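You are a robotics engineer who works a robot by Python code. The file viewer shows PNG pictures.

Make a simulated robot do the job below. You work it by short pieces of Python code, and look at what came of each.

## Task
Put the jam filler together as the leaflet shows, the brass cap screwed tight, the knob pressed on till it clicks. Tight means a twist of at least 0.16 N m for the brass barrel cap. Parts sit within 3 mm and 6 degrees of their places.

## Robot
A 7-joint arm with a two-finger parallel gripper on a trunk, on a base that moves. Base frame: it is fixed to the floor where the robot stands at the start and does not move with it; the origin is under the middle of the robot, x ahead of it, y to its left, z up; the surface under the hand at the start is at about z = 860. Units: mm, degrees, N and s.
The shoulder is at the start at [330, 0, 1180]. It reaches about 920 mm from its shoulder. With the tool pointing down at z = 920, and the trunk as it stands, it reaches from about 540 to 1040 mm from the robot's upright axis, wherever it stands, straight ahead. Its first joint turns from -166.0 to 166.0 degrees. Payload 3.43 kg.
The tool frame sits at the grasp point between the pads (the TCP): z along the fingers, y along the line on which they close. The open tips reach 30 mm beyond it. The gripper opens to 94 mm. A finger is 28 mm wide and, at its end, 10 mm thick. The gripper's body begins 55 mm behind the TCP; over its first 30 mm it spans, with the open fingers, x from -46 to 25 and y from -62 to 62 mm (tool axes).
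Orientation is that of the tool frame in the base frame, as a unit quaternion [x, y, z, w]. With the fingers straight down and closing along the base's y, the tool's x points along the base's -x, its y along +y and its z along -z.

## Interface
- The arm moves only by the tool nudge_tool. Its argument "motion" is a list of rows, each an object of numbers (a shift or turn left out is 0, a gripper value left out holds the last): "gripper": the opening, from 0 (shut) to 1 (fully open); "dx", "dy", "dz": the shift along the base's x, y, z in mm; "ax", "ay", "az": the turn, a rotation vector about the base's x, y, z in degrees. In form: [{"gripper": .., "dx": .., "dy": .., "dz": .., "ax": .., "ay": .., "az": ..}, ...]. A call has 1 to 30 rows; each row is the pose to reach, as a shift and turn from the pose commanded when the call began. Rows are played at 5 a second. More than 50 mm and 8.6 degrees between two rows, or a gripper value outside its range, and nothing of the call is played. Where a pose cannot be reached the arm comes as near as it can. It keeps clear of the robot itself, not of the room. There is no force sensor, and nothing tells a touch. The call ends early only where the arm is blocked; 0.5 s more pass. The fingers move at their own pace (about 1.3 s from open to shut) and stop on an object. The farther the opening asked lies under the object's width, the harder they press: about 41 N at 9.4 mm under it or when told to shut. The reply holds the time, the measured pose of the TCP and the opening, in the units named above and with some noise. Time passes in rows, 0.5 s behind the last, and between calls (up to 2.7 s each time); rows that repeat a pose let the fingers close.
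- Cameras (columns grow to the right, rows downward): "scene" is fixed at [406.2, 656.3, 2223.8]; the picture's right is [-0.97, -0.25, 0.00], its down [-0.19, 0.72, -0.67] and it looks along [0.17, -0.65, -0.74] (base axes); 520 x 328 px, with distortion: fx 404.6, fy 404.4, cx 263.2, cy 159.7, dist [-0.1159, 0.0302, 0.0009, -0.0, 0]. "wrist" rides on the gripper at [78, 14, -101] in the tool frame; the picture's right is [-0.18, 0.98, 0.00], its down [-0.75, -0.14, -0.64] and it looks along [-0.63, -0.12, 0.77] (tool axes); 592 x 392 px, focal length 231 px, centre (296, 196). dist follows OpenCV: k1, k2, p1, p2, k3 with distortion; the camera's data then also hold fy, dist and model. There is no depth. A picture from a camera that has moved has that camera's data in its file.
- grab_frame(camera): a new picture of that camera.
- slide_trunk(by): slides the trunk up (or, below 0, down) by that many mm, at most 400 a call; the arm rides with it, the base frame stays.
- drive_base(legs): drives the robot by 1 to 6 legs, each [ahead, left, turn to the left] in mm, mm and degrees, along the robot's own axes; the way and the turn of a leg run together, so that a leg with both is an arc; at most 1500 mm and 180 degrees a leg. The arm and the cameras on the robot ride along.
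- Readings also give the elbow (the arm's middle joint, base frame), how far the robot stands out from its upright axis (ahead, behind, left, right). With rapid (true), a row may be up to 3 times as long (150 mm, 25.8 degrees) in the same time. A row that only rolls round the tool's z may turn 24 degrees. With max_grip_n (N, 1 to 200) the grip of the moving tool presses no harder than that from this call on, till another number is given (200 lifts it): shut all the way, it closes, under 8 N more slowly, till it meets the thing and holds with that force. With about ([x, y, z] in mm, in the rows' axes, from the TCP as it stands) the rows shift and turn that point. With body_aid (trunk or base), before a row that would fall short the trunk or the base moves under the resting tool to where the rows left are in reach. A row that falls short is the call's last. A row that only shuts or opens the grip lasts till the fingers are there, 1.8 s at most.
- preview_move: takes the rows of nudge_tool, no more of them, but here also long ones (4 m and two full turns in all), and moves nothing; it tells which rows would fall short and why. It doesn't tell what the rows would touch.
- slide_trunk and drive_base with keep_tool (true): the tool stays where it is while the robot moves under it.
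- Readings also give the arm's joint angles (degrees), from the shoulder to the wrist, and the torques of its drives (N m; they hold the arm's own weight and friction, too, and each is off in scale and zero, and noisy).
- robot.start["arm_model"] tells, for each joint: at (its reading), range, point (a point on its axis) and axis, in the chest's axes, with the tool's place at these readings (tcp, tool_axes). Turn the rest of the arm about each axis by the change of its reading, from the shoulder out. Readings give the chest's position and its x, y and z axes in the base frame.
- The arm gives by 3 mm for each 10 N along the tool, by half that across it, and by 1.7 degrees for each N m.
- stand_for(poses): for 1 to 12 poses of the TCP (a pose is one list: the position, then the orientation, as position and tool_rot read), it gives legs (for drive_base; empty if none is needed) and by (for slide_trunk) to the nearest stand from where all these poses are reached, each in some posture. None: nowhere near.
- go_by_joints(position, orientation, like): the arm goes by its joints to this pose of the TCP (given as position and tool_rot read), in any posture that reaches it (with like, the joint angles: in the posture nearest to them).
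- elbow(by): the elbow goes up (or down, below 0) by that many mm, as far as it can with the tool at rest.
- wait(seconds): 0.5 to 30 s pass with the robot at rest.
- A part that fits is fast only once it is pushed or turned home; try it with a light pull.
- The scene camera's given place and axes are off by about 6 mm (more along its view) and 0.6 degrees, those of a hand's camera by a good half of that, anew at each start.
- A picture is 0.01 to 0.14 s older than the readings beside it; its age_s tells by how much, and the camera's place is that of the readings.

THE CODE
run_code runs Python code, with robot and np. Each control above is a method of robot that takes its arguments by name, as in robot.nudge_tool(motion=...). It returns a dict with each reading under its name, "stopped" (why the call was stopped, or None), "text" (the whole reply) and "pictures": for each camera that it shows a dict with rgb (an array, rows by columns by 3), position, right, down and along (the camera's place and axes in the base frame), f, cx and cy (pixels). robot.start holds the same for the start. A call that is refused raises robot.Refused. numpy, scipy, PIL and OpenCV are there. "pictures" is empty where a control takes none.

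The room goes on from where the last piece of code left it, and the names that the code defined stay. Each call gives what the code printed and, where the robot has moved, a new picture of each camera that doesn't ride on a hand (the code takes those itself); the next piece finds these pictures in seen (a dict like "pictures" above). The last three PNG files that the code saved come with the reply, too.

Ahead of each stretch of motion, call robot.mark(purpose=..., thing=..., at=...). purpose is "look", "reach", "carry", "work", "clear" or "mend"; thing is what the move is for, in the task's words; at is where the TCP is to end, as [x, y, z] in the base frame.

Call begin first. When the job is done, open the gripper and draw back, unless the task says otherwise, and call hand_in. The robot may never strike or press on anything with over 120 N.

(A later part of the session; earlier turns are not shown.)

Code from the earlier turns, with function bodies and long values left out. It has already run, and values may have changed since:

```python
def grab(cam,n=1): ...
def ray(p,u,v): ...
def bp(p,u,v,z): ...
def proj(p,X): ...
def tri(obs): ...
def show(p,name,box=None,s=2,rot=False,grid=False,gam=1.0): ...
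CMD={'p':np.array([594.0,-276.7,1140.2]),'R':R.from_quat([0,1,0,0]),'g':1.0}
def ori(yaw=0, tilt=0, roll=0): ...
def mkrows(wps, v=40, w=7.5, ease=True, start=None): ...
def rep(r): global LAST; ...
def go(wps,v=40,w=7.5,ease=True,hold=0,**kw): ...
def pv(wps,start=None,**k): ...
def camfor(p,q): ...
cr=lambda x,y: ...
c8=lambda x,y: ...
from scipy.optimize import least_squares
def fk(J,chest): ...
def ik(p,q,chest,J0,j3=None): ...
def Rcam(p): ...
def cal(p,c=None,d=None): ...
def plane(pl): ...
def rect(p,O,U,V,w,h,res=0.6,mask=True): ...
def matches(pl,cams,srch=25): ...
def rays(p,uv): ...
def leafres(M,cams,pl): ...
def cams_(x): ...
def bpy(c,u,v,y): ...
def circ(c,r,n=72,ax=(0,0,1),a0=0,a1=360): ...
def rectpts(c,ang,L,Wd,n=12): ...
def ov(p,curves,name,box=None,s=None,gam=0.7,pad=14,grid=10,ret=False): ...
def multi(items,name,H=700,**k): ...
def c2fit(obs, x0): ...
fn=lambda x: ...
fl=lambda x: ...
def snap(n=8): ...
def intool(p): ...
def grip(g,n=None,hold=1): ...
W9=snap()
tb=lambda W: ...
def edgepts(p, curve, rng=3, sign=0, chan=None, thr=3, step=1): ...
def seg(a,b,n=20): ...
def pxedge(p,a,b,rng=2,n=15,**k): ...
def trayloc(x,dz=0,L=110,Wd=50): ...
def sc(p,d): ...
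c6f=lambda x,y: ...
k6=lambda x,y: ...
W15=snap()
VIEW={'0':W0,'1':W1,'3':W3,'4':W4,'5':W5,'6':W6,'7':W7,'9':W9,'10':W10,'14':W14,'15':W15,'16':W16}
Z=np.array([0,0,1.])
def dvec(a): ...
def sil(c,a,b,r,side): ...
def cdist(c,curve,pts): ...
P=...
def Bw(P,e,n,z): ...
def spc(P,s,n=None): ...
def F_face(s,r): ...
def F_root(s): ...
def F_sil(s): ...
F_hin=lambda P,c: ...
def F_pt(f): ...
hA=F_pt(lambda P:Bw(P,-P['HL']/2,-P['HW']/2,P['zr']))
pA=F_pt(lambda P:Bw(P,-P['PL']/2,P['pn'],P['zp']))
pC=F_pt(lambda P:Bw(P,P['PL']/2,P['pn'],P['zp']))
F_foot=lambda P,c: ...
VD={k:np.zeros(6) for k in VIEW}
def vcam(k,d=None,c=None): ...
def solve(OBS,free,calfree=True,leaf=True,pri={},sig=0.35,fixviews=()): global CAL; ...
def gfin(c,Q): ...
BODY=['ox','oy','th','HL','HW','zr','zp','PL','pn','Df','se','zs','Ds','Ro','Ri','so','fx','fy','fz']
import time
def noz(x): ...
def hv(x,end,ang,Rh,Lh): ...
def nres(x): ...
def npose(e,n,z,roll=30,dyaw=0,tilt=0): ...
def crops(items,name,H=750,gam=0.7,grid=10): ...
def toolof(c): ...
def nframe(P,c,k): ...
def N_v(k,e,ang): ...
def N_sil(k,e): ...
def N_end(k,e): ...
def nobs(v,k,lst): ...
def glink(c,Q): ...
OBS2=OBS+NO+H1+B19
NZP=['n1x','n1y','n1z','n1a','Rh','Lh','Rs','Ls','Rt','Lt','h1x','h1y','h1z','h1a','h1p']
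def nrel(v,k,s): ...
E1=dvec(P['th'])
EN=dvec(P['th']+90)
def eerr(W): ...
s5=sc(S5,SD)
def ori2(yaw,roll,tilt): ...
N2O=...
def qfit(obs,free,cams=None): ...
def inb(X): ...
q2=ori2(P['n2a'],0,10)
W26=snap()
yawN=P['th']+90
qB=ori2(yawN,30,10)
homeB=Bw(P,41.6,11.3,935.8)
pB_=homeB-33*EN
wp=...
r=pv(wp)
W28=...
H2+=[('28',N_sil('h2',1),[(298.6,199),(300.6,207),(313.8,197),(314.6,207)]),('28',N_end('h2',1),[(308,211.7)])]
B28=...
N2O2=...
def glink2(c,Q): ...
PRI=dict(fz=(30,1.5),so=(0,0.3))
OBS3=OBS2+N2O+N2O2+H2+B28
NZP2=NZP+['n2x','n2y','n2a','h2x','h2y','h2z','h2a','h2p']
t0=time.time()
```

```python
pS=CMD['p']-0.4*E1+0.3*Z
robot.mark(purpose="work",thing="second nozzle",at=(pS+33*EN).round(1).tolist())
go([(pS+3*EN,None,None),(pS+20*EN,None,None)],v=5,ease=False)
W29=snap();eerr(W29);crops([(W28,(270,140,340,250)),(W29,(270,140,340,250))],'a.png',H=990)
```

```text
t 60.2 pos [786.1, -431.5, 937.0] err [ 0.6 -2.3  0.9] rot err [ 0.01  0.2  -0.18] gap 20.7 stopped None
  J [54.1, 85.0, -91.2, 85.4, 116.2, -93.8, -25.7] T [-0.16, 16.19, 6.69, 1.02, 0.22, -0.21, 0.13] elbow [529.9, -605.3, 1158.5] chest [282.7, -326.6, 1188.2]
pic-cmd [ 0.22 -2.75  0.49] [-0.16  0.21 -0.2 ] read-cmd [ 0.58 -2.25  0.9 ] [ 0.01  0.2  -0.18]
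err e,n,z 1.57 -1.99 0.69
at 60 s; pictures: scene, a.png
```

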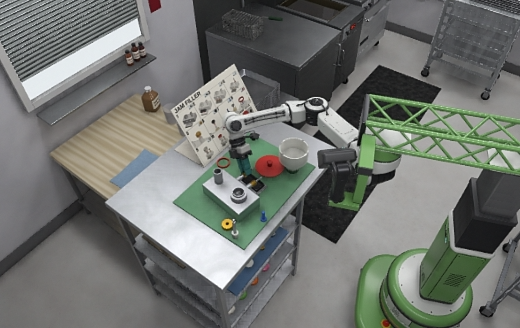

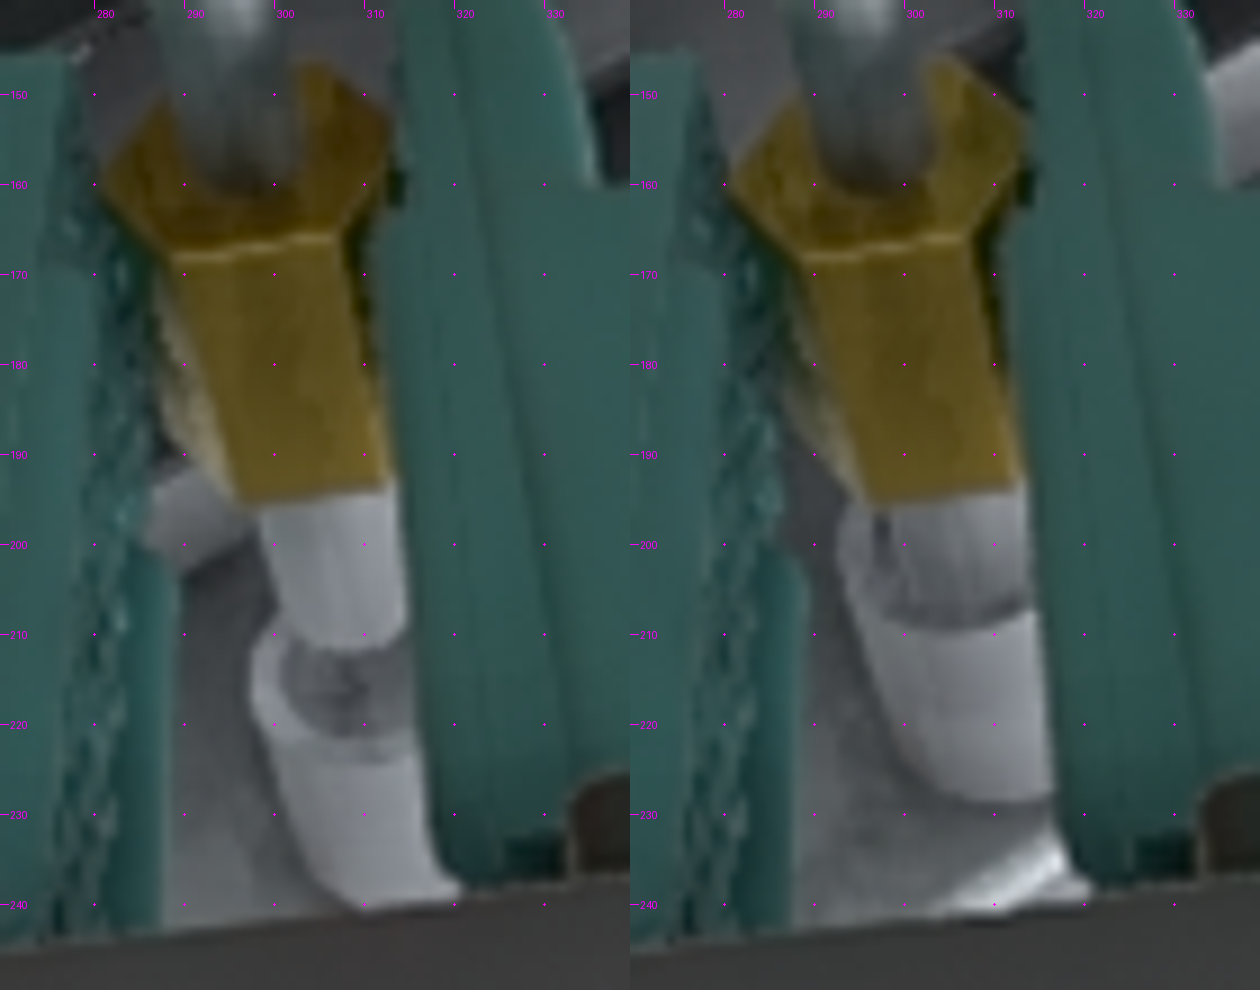

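```python
go([(pS+40.5*EN,None,None)],v=4.5,ease=False,hold=1)
W30=snap();eerr(W30);crops([(W29,(270,140,340,250)),(W30,(270,140,340,250))],'a.png',H=990)
```

```text
t 61.5 pos [793.8, -419.7, 936.4] err [-1.7 -8.4  0.3] rot err [-0.5   0.65  0.11] gap 20.7 stopped None
  J [51.6, 84.8, -90.8, 83.9, 115.9, -94.3, -24.9] T [-7.35, 14.75, 7.99, 2.54, 1.37, 3.66, 0.2] elbow [539.0, -593.2, 1156.4] chest [280.7, -329.1, 1190.2]
pic-cmd [-2.02 -7.57  1.23] [-0.42  0.61  0.25] read-cmd [-1.71 -8.35  0.3 ] [-0.5   0.65  0.11]
err e,n,z 2.25 -7.86 0.76
at 62 s; pictures: scene, a.png
```

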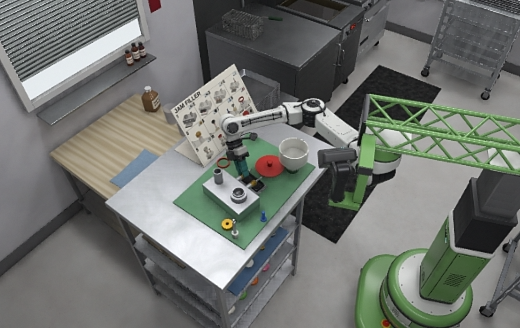

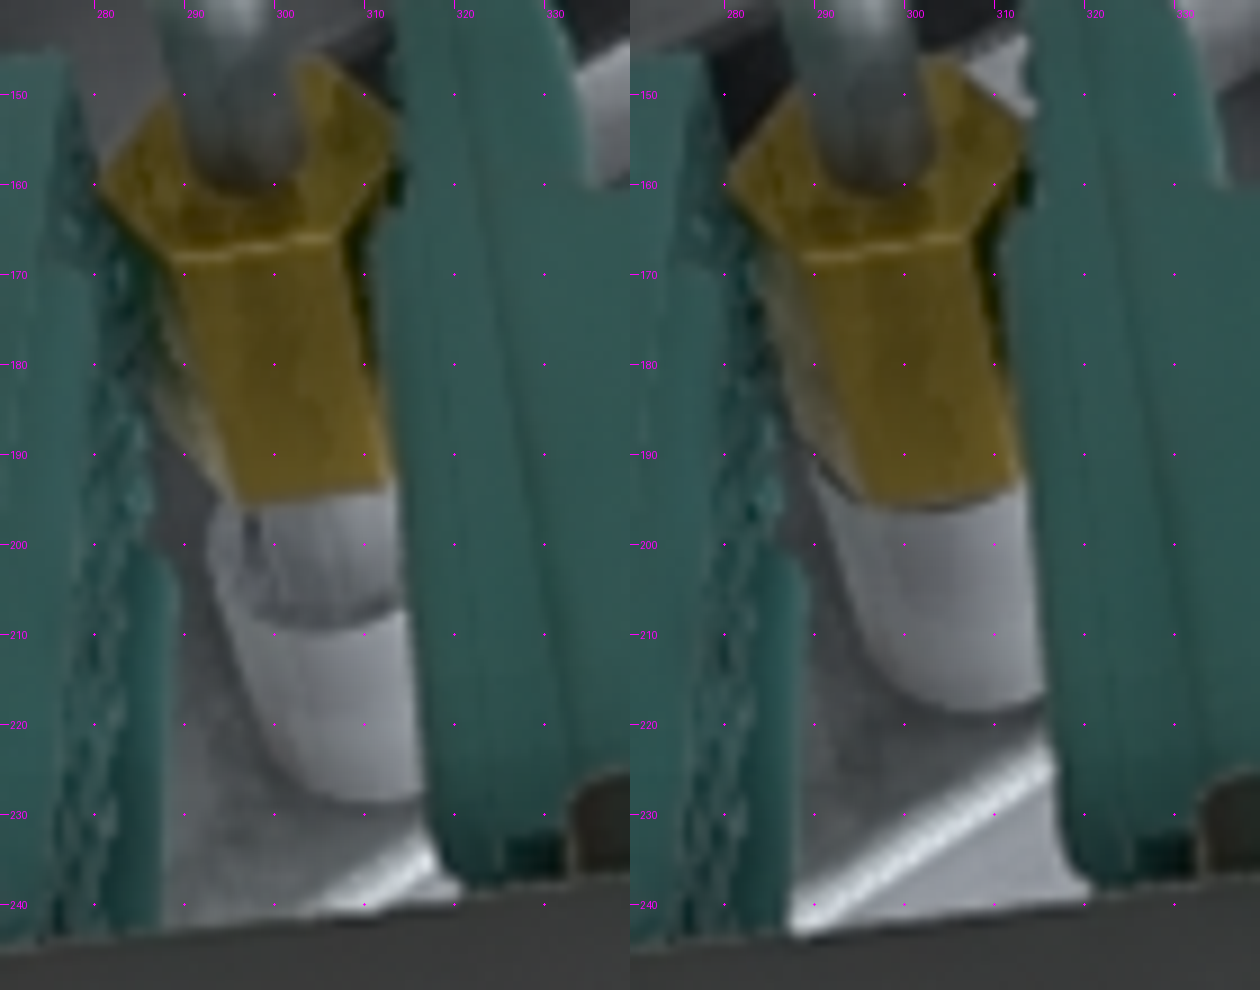

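```python
go([(pS+34.8*EN,None,None)],v=7,ease=False)
robot.mark(purpose="clear",thing="second nozzle",at=(CMD['p']-45*qB.apply(Z)).round(1).tolist())
grip(0.36)
go([(CMD['p']-45*qB.apply(Z),None,None)],v=22)
W31=snap();show(W31,'a.png',None,2.5)
crops([(W15,(435,185,585,315))],'b.png',H=1040,gam=0.8)
crops([(W9,(450,200,592,345))],'c.png',H=1015,gam=0.8)
```

```text
t 62.0 pos [793.3, -419.8, 936.1] err [ 0.6 -3.5  0. ] rot err [-0.38  0.41 -0.23] gap 20.7 stopped None
  J [52.3, 84.7, -90.7, 84.5, 115.8, -93.9, -24.7] T [-1.84, 15.64, 6.55, 2.54, 0.89, 0.41, 0.1] elbow [536.5, -595.2, 1153.0] chest [281.1, -326.9, 1190.2]
t 63.0 pos [792.6, -416.1, 935.7] err [-0.1  0.2 -0.4] rot err [-0.37  0.16 -0.28] gap 33.4 stopped None
  J [52.2, 85.5, -91.5, 84.7, 116.7, -93.1, -24.8] T [0.66, 16.77, 6.39, 0.55, -0.21, -0.16, 0.15] elbow [535.4, -594.1, 1157.7] chest [281.9, -328.3, 1187.1]
t 64.1 pos [808.3, -435.4, 975.0] err [ 0.  -1.5  0.5] rot err [-0.37  0.16 -0.28] gap 33.4 stopped None
  J [50.8, 88.0, -88.1, 79.2, 118.5, -98.1, -26.6] T [0.02, 16.74, 6.03, 0.3, -0.21, -0.19, 0.17] elbow [542.5, -590.6, 1175.7] chest [281.9, -328.4, 1187.1]
pic-cmd [ 0.02 -1.84  1.05] [-0.26  0.2  -0.34] read-cmd [ 0.02 -1.45  0.52] [-0.37  0.16 -0.28]
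at 64 s; pictures: scene, a.png, b.png, c.png
```

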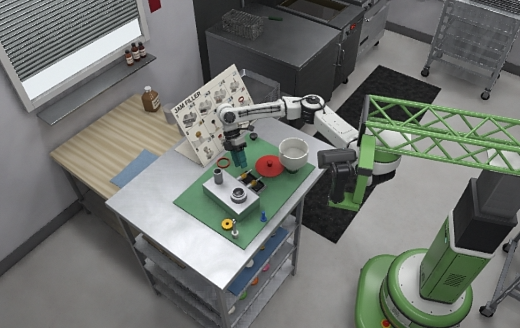

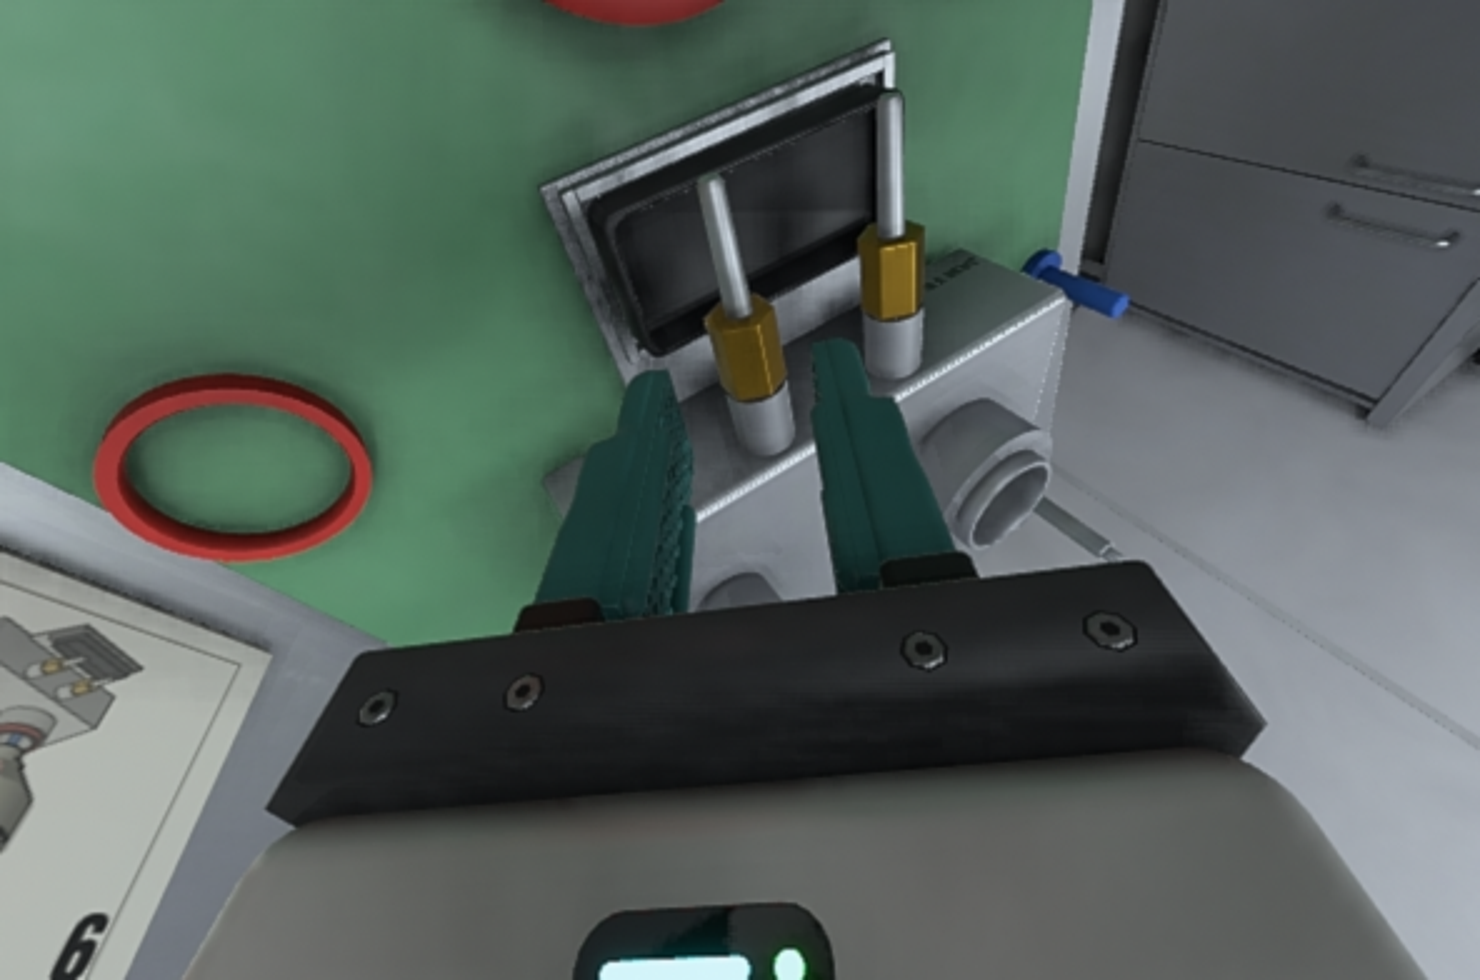

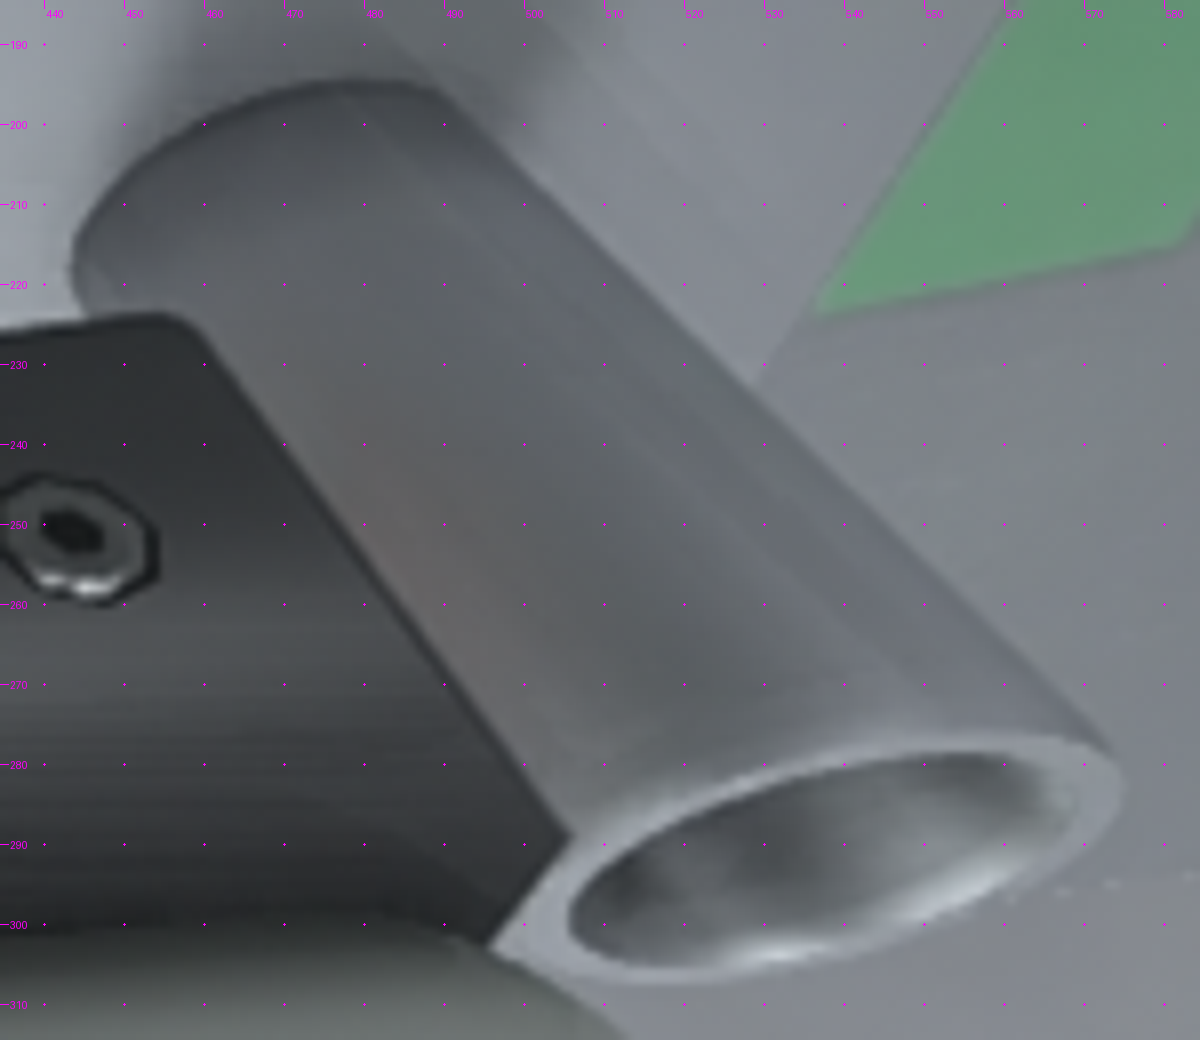

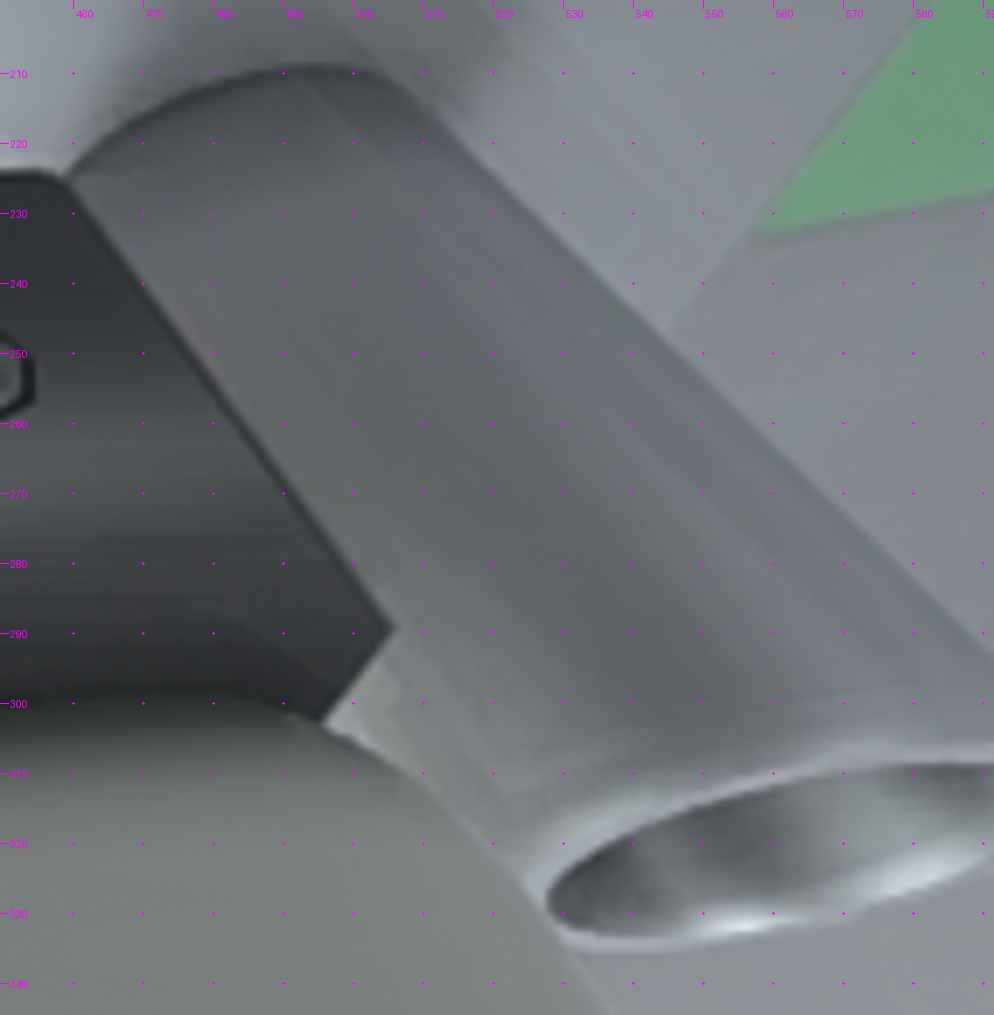

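```python
VIEW['31']=W31;VD['31']=np.zeros(6)
P.update(bx=868,by=-340,bz=990,bR=16,bRi=13.5,zt=930)
def C(xk,yk,zk,rk): return lambda P,c:circ([P[xk],P[yk],P[zk]],P[rk],120)
def CS(xk,yk,z0,z1,rk): return lambda P,c:np.r_[sil(c,[P[xk],P[yk],z0],[P[xk],P[yk],z1],P[rk],1),sil(c,[P[xk],P[yk],z0],[P[xk],P[yk],z1],P[rk],-1)[::-1]]
BO=[('15',C('bx','by','bz','bRi'),[(505.3,299),(515,287.8),(535,281),(555,278.4),(568.7,284),(518,305.3)]),('15',C('bx','by','bz','bR'),[(575,282.5),(562,276.5),(517,307.4),(555,298.8)]),
('15',C('bx','by','zt','bR'),[(443.2,218),(452,204),(465,196.8),(480,194.3)]),('15',CS('bx','by',920,1000,'bR'),[(500,206),(528,233),(565,269.7)]),
('9',C('bx','by','bz','bRi'),[(527.3,328.3),(545,316),(570,309.5),(585,308.3),(540,333.3)]),('9',C('bx','by','zt','bR'),[(462,221.3),(478,211.5),(494,208.6)]),('9',CS('bx','by',920,1000,'bR'),[(520,224),(560,263),(588,291)]),
('0',C('bx','by','zt','bR'),[(293.5,229.7),(287,231.5),(299.5,232)]),('0',CS('bx','by',920,1000,'bR'),[(284.5,241),(301.8,240)]),('31',C('bx','by','zt','bR'),[(297,228.6)])]
qfit(BO,['bx','by','bz','bR','bRi','zt']);print(inb([P['bx'],P['by'],P['bz']]))
c31=vcam('31')
crops([(W31,(360,150,460,230))],'a.png',H=960,gam=0.9)
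print(tri([(s5,233.1,219.2),(c31,448,223)]))
multi([(s5,[C('bx','by','bz','bR')(P,0),C('bx','by','zt','bR')(P,0)]),(vcam('16'),[C('bx','by','zt','bR')(P,0)]),(vcam('5'),[C('bx','by','zt','bR')(P,0)])],'b.png',H=450)
```

```text
{'bx': 869.98, 'by': -337.45, 'bz': 994.96, 'bR': 17.64, 'bRi': 14.68, 'zt': 929.76} rms 0.4 max 1.4
[ 70.0073088  119.5849479  994.96286691]
(array([ 738.1131864 , -137.39050095,  981.79757373]), [array([0.3, 0.1]), array([-0.5,  0.7])])
at 64 s; pictures: a.png, b.png
```

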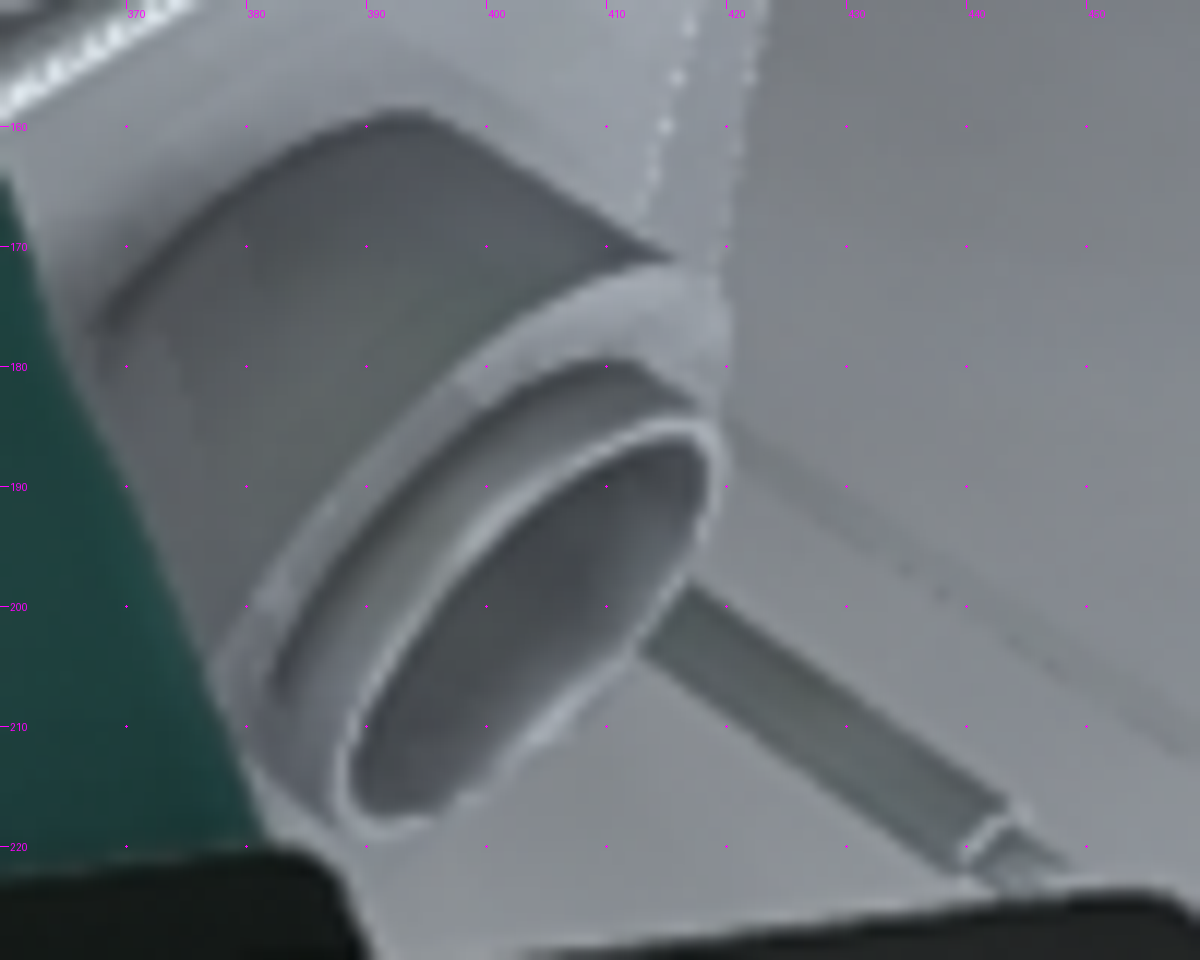

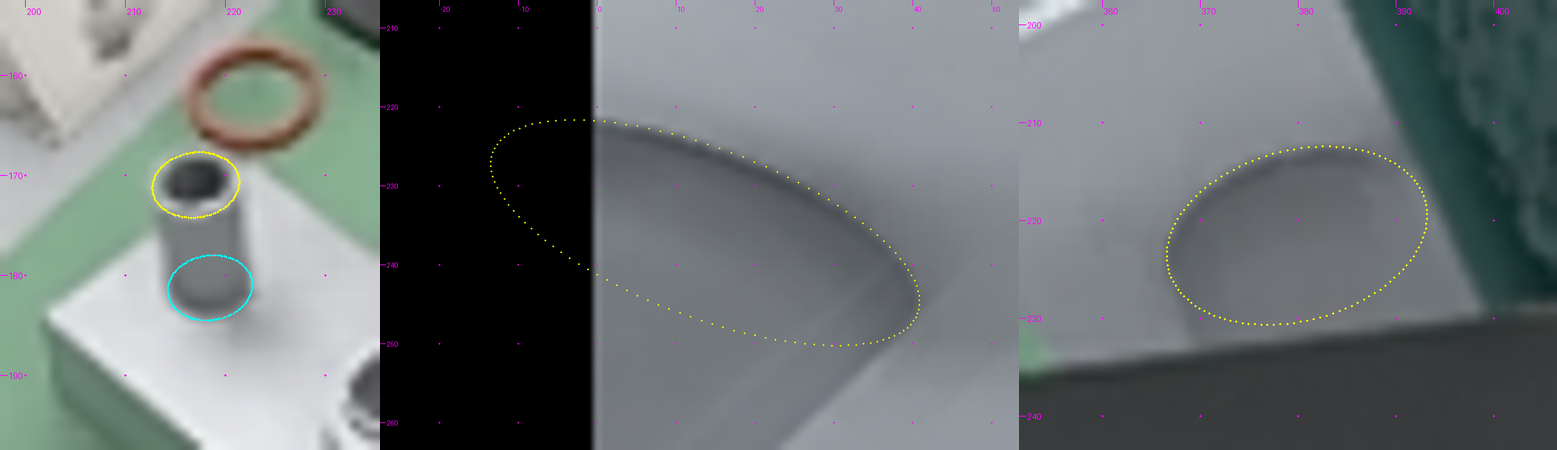

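```python
d=ray(c31,442.6,220);t=((np.array([738.3,-134])-c31['position'][:2])@d[:2])/(d[:2]@d[:2]);print('shoulder',c31['position']+t*d)
robot.mark(purpose="reach",thing="piston",at=[738,-134,985])
wp=[((800,-400,1025),ori2(63,22,8),None),((755,-230,1050),ori(85),0.36),((738,-140,1035),ori(95),0.36)]
r=pv(wp)
if 'every row' in r['text']:
    go(wp,v=42,w=7)
    W32=snap();show(W32,'a.png',None,2.5);crops([(W32,(270,70,330,200))],'b.png',H=1040,gam=0.9)
```

```text
shoulder [ 737.42342039 -134.11651729  973.06529986]
10 every row is in reach
t 66.6 pos [738.0, -141.7, 1035.1] err [ 0.  -1.7  0.1] rot err [-0.33  0.15 -0.22] gap 33.4 stopped None
  J [27.7, 101.4, -89.9, 115.3, 100.5, -85.6, -7.5] T [0.58, 13.51, 6.44, -2.09, -1.36, 0.16, 0.18] elbow [620.6, -463.1, 1258.7] chest [281.9, -328.4, 1186.8]
pic-cmd [-0.89 -0.53 -0.38] [-0.3   0.13 -0.16] read-cmd [ 0.  -1.7  0.1] [-0.33  0.15 -0.22]
at 67 s; pictures: scene, a.png, b.png
```

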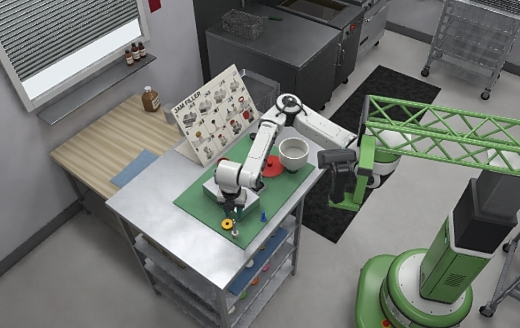

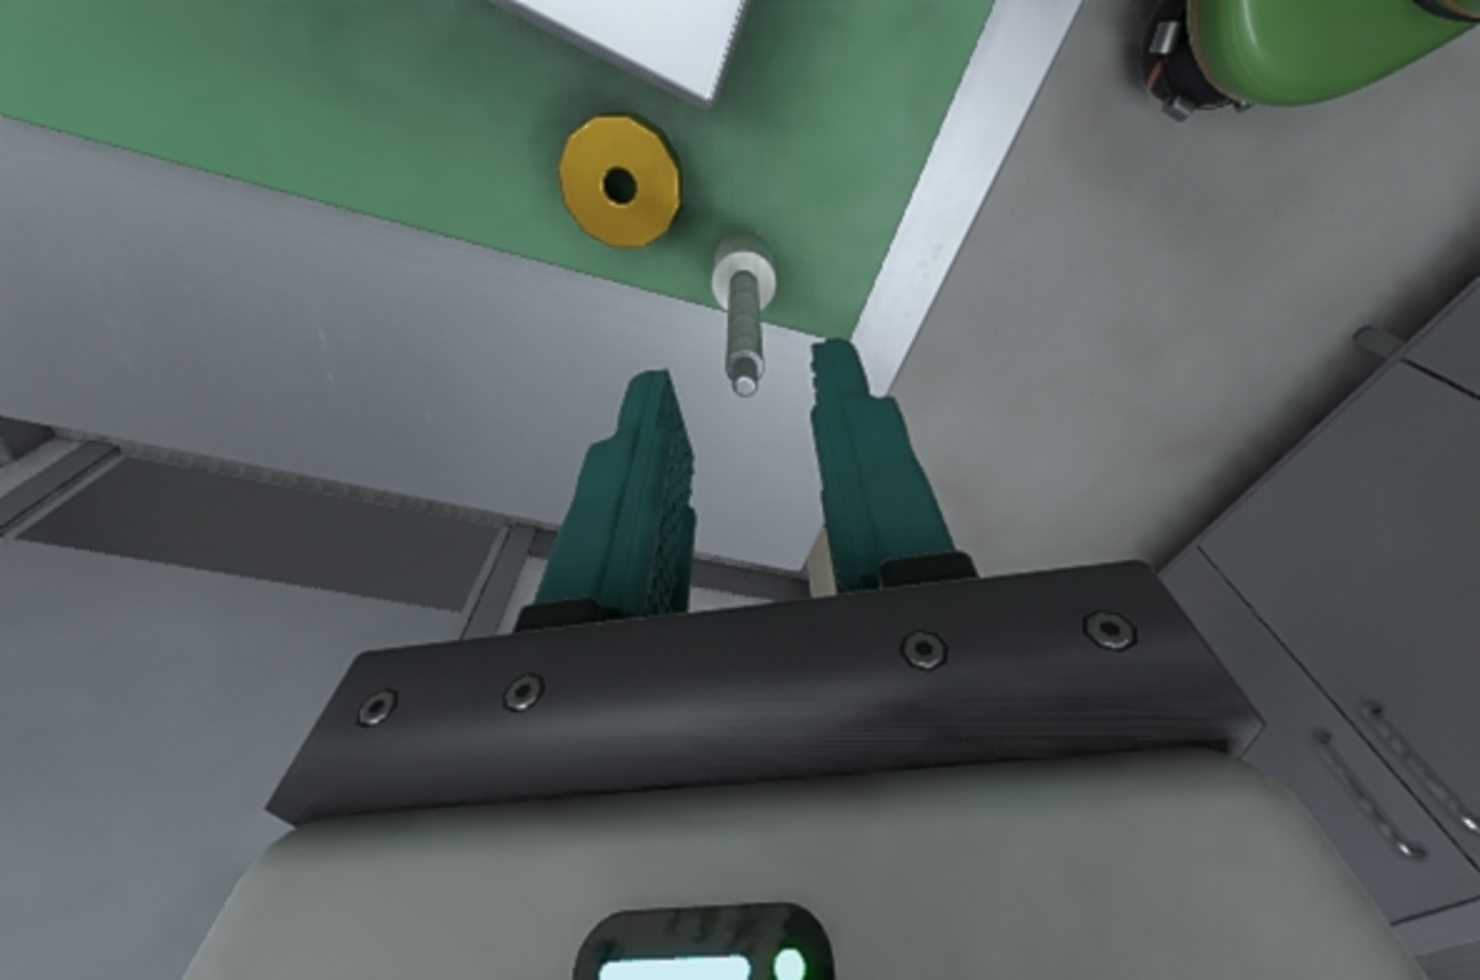

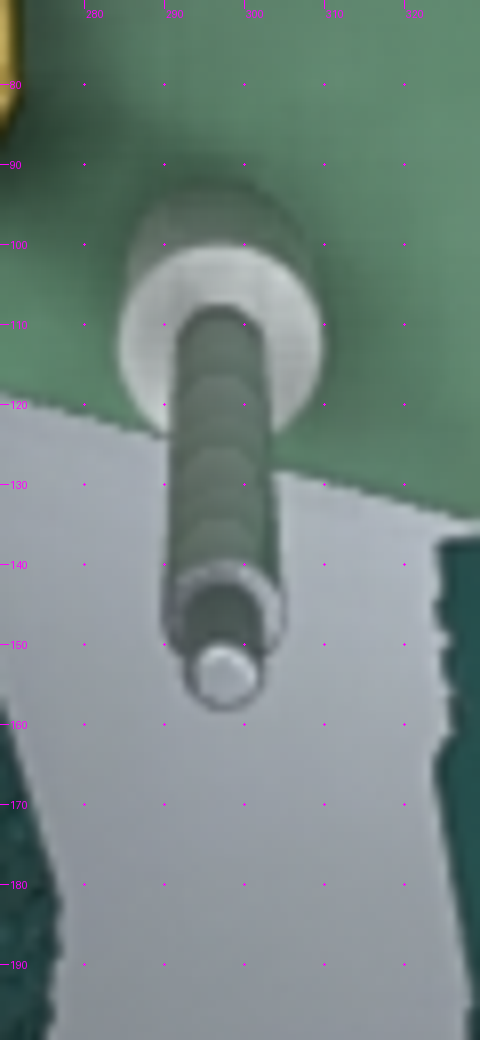

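```python
VIEW['32']=W32;VD['32']=np.zeros(6)
P.update(px=738,py=-134,pzh=899,pRh=13,pRr=6,pzs=973,pzt=987,pRt=3.2,zm=871)
PO=[('32',C('px','py','pzh','pRh'),[(284.2,112),(297,99.8),(310,112),(287.5,104),(306.5,104),(288.5,122),(305.5,121.7)]),('32',C('px','py','pzh','pRr'),[(297,107.3),(292.5,109.8)]),
('32',CS('px','py',890,980,'pRr'),[(291.3,115),(290,138),(302.9,115),(304.6,138)]),('32',C('px','py','pzs','pRr'),[(297,139.3),(289.5,146),(305.3,146)]),('32',C('px','py','pzt','pRt'),[(297.3,150),(293.3,154),(301.3,154),(297.5,157.3)]),
('5',C('px','py','pzh','pRh'),[(543.7,191),(549,194.5),(567.6,183),(562,179.3),(550,183.3)]),('5',CS('px','py',890,980,'pRr'),[(566,187.8),(588,203),(557,194.5),(588,217.3)]),
('31',CS('px','py',890,980,'pRr'),[(418,198.5),(441,214.6),(413.5,204.3),(437,220.8)]),('31',C('px','py','pzs','pRr'),[(441.3,218.3)])]
qfit(PO,['px','py','pzh','pRh','pRr','pzs','pzt','pRt'])
c32=vcam('32');multi([(c32,[circ([P['px'],P['py'],z],P['pRh'],40) for z in (871,P['pzh'])])],'a.png',H=600)
crops([(W32,(210,35,285,110))],'b.png',H=975)
```

```text
{'px': 738.8, 'py': -135.99, 'pzh': 900.66, 'pRh': 13.0, 'pRr': 5.85, 'pzs': 972.36, 'pzt': 984.74, 'pRt': 2.97} rms 0.34 max 0.9
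at 67 s; pictures: a.png, b.png
```

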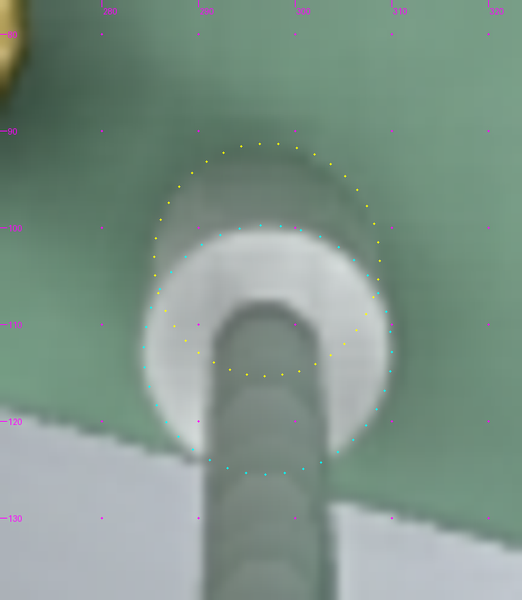

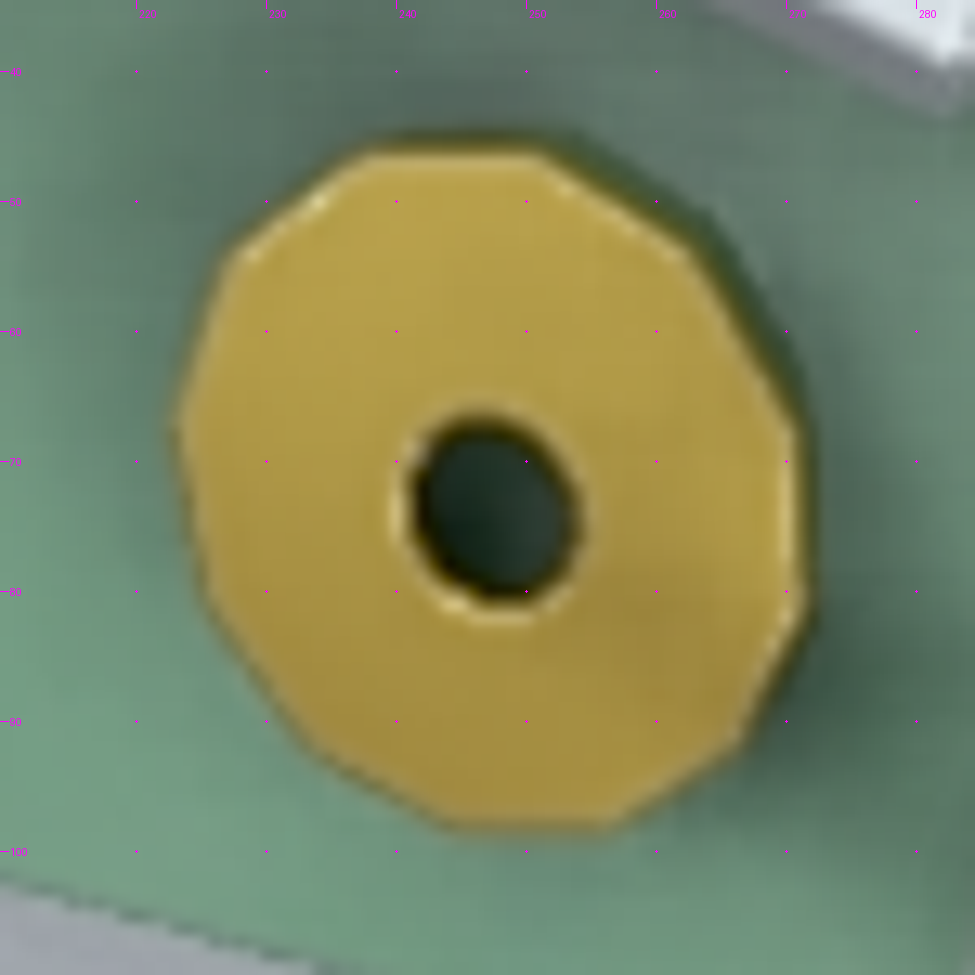

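```python
go([((739.1,-135.2,1015),None,0.32),((739.1,-135.2,978),None,0.3)],v=22)
W33=snap()
grip(0.0,28)
W34=snap()
crops([(W33,(260,90,340,230)),(W34,(260,90,340,230))],'a.png',H=980,gam=0.9)
```

```text
t 68.3 pos [740.7, -135.8, 979.1] err [ 1.6 -0.6  1.1] rot err [-0.25  0.23 -0.22] gap 32.5 stopped None
  J [26.4, 96.5, -95.9, 115.1, 93.7, -82.2, -6.6] T [0.54, 14.55, 6.85, -1.17, -1.15, -0.08, 0.12] elbow [629.3, -457.5, 1227.5] chest [282.3, -327.4, 1190.5]
pic-cmd [-0.83 -2.48  0.15] [-0.27  0.3  -0.21] read-cmd [ 1.6 -0.6  1.1] [-0.25  0.23 -0.22]
t 69.7 pos [740.4, -136.9, 976.9] err [ 1.3 -1.7 -1.1] rot err [-0.24 -0.09 -0.22] gap 10.5 stopped None
  J [26.6, 96.4, -95.9, 115.5, 93.1, -82.1, -6.3] T [1.07, 13.88, 6.91, -0.59, -1.37, 0.14, 0.21] elbow [629.3, -457.4, 1225.4] chest [282.3, -327.4, 1190.5]
pic-cmd [ 0.21 -1.87 -0.64] [-0.15 -0.12 -0.19] read-cmd [ 1.3 -1.7 -1.1] [-0.24 -0.09 -0.22]
at 70 s; pictures: scene, a.png
```

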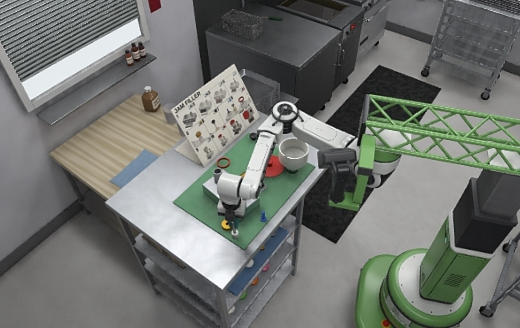

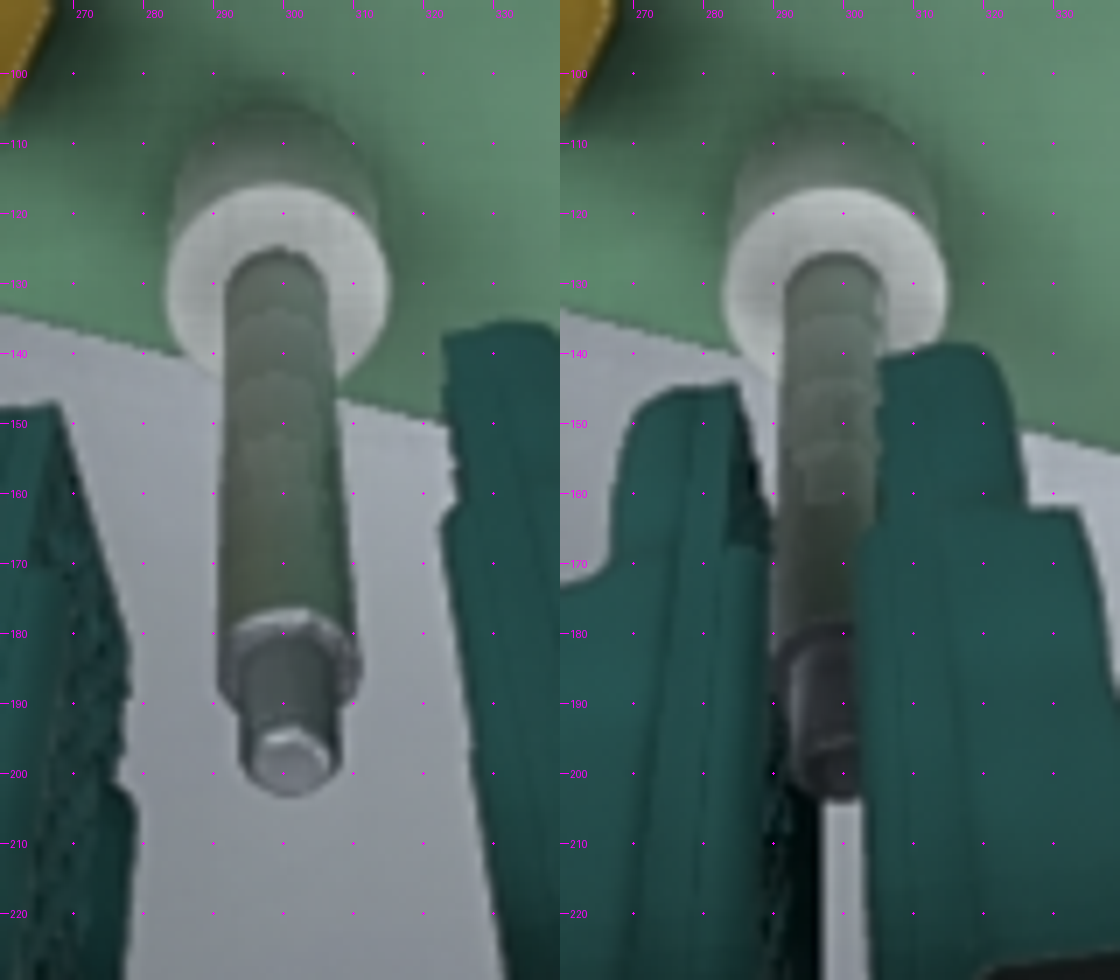

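```python
robot.mark(purpose="carry",thing="piston",at=[870,-337.5,1037])
wp=[((740,-138,1050),None,None),((790,-215,1115),ori(105),None),((860,-322,1128),ori(120),None),((870,-336.5,1114),ori(122),None)]
r=pv(wp)
if 'every row' in r['text']:
    go(wp,v=40,w=7)
    W35=snap();show(W35,'a.png',None,2.5);crops([(W35,(260,70,340,170))],'b.png',H=1000,gam=0.9)
```

```text
10 every row is in reach
t 72.7 pos [871.2, -337.1, 1114.1] err [ 1.2 -0.6  0.1] rot err [-0.04  0.16 -0.15] gap 10.5 stopped None
  J [38.8, 101.4, -82.5, 88.2, 101.4, -97.9, -70.8] T [0.28, 16.86, 6.62, -2.16, -1.21, -0.06, 0.18] elbow [588.3, -527.6, 1265.1] chest [282.3, -327.4, 1190.8]
pic-cmd [-2.01 -0.58  0.5 ] [-0.08  0.31 -0.28] read-cmd [ 1.2 -0.6  0.1] [-0.04  0.16 -0.15]
at 73 s; pictures: scene, a.png, b.png
```

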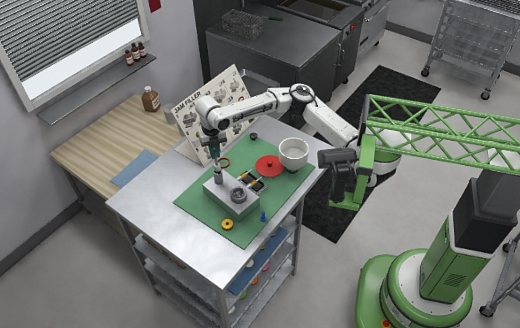

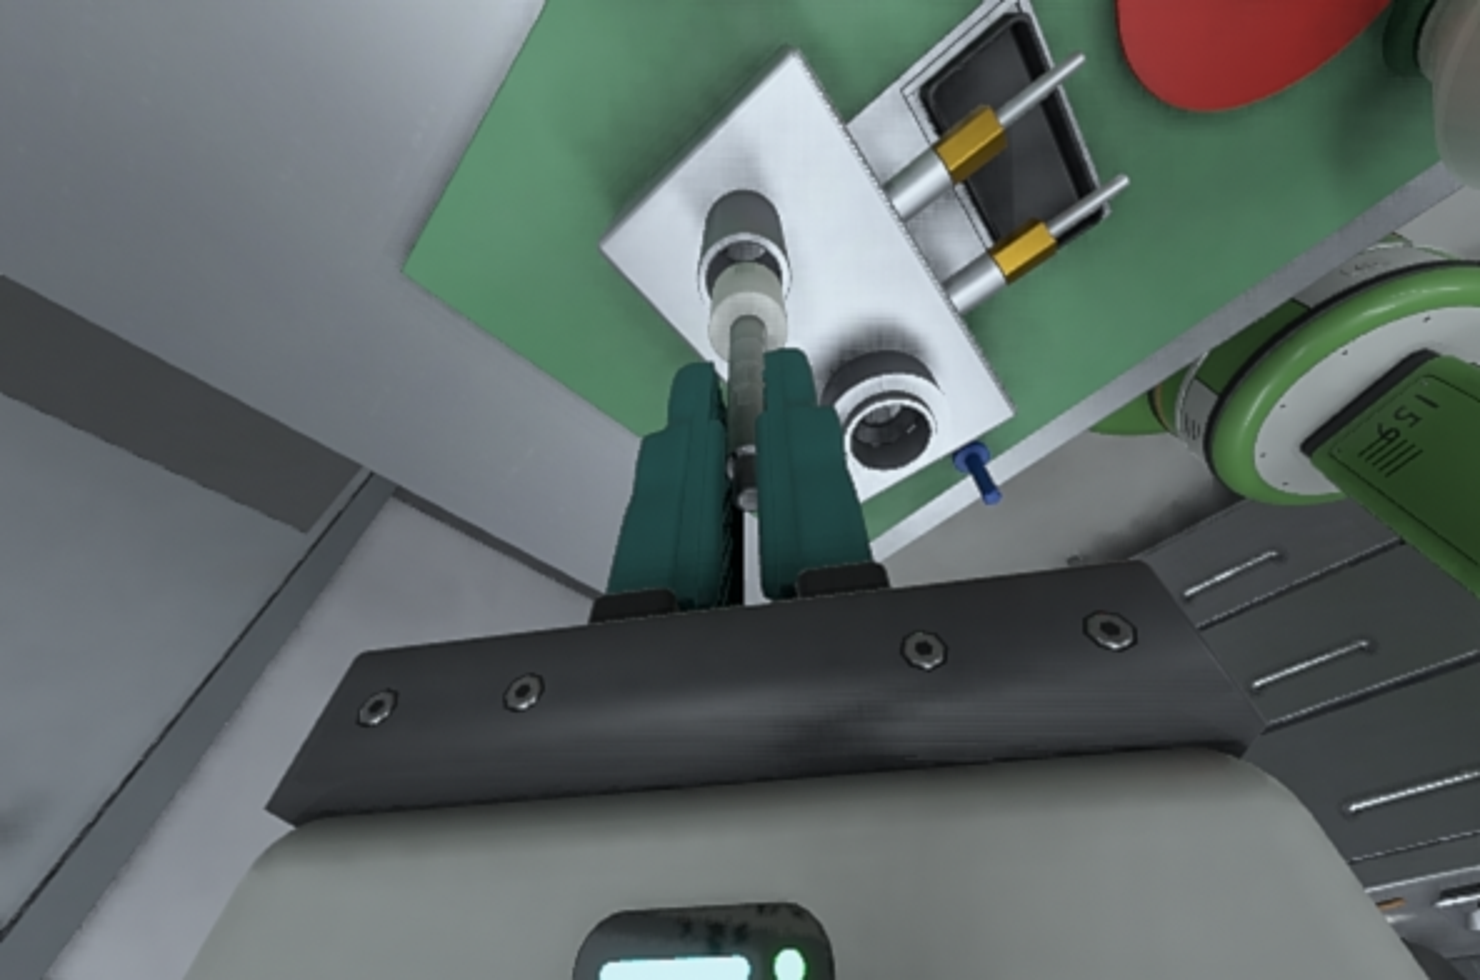

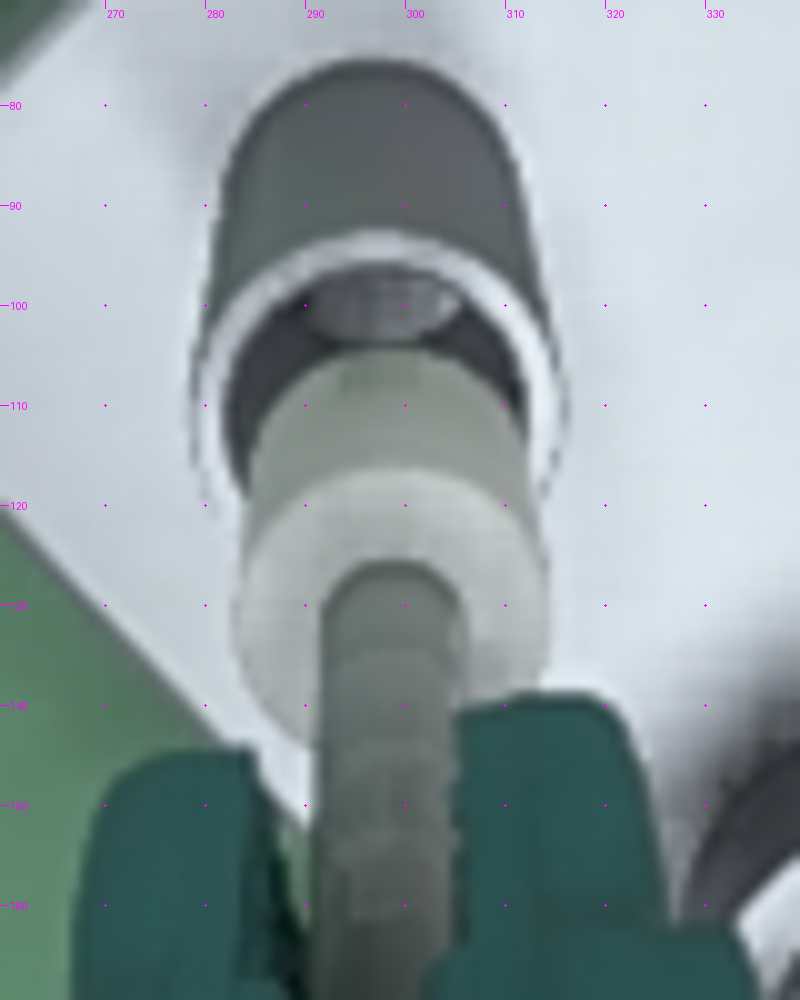

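```python
VIEW['35']=W35;VD['35']=np.zeros(6);c35=vcam('35')
def cfit(c,pts,x0,z,r=None):
    f=lambda x:cdist(c,circ([x[0],x[1],z],x[2] if r is None else r,180),pts)
    s=least_squares(f,x0[:3] if r is None else x0[:2],loss='soft_l1',f_scale=.4);return np.r_[s.x[:2],z],(s.x[2] if r is None else r),np.abs(s.fun).max().round(2)
def autoc(c,cen,r,arcs,rng=2,fixr=False,**k):
    cen=np.array(cen,float)
    for it in range(3):
        pts=np.concatenate([edgepts(c,circ(cen,r,max(4,int(abs(b-a)/6)),a0=a,a1=b),rng,**k) for a,b in arcs])
        cen,r2,m=cfit(c,pts,[cen[0],cen[1],r],cen[2],r if fixr else None);r=r2;rng=min(rng,1.5)
    return cen.round(2),round(float(r),2),m,len(pts)
ca=122-180
print('barrel in',autoc(c35,[870,-337.5,995],14.7,[(ca-95,ca+85)],sign=0))
print('barrel out',autoc(c35,[870,-337.5,995],17.6,[(ca-55,ca+55)],rng=1.5))
print('barrel foot',autoc(c35,[870,-337.5,929.8],17.6,[(ca-70,ca+70)]))
print('manual',cfit(c35,[(297,95.6),(281.7,110),(312.4,110),(285.5,101.3),(308.5,100.3),(283.6,118)],[870,-337,14.7],995))
zb=W35['t'][2]-106.1
print('head top',cfit(c35,[(298.5,116.1),(282.8,131),(314.5,130),(286,122),(310,120),(286,140)],[870,-337,13],zb+29.7))
print('head foot',cfit(c35,[(298.3,104.1),(288.5,108.7),(308,107.7),(284.7,116),(312,115)],[870,-337,13],zb), cfit(c35,[(298.3,104.1),(288.5,108.7),(308,107.7),(284.7,116),(312,115)],[870,-337,13],zb,13))
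print(W35['t'])
```

```text
barrel in (array([ 870.31, -337.29,  995.  ]), 14.52, np.float64(0.55), 30)
barrel out (array([ 869.72, -335.46,  995.  ]), 18.87, np.float64(1.3), 18)
barrel foot (array([ 870.23, -336.92,  929.8 ]), 18.0, np.float64(0.18), 23)
manual (array([ 870.33811503, -337.54657539,  995.        ]), np.float64(14.467332972217415), np.float64(0.21))
head top (array([ 869.10572734, -337.03203513, 1037.90173029]), np.float64(12.745572425472883), np.float64(0.2))
head foot (array([ 868.80331061, -336.64236743, 1008.20173029]), np.float64(12.50969518817467), np.float64(0.17)) (array([ 868.50165487, -336.06308157, 1008.20173029]), 13, np.float64(0.5))
[ 869.59495332 -337.09105144 1114.30173029]
at 73 s; pictures: none, as the robot has not moved
```

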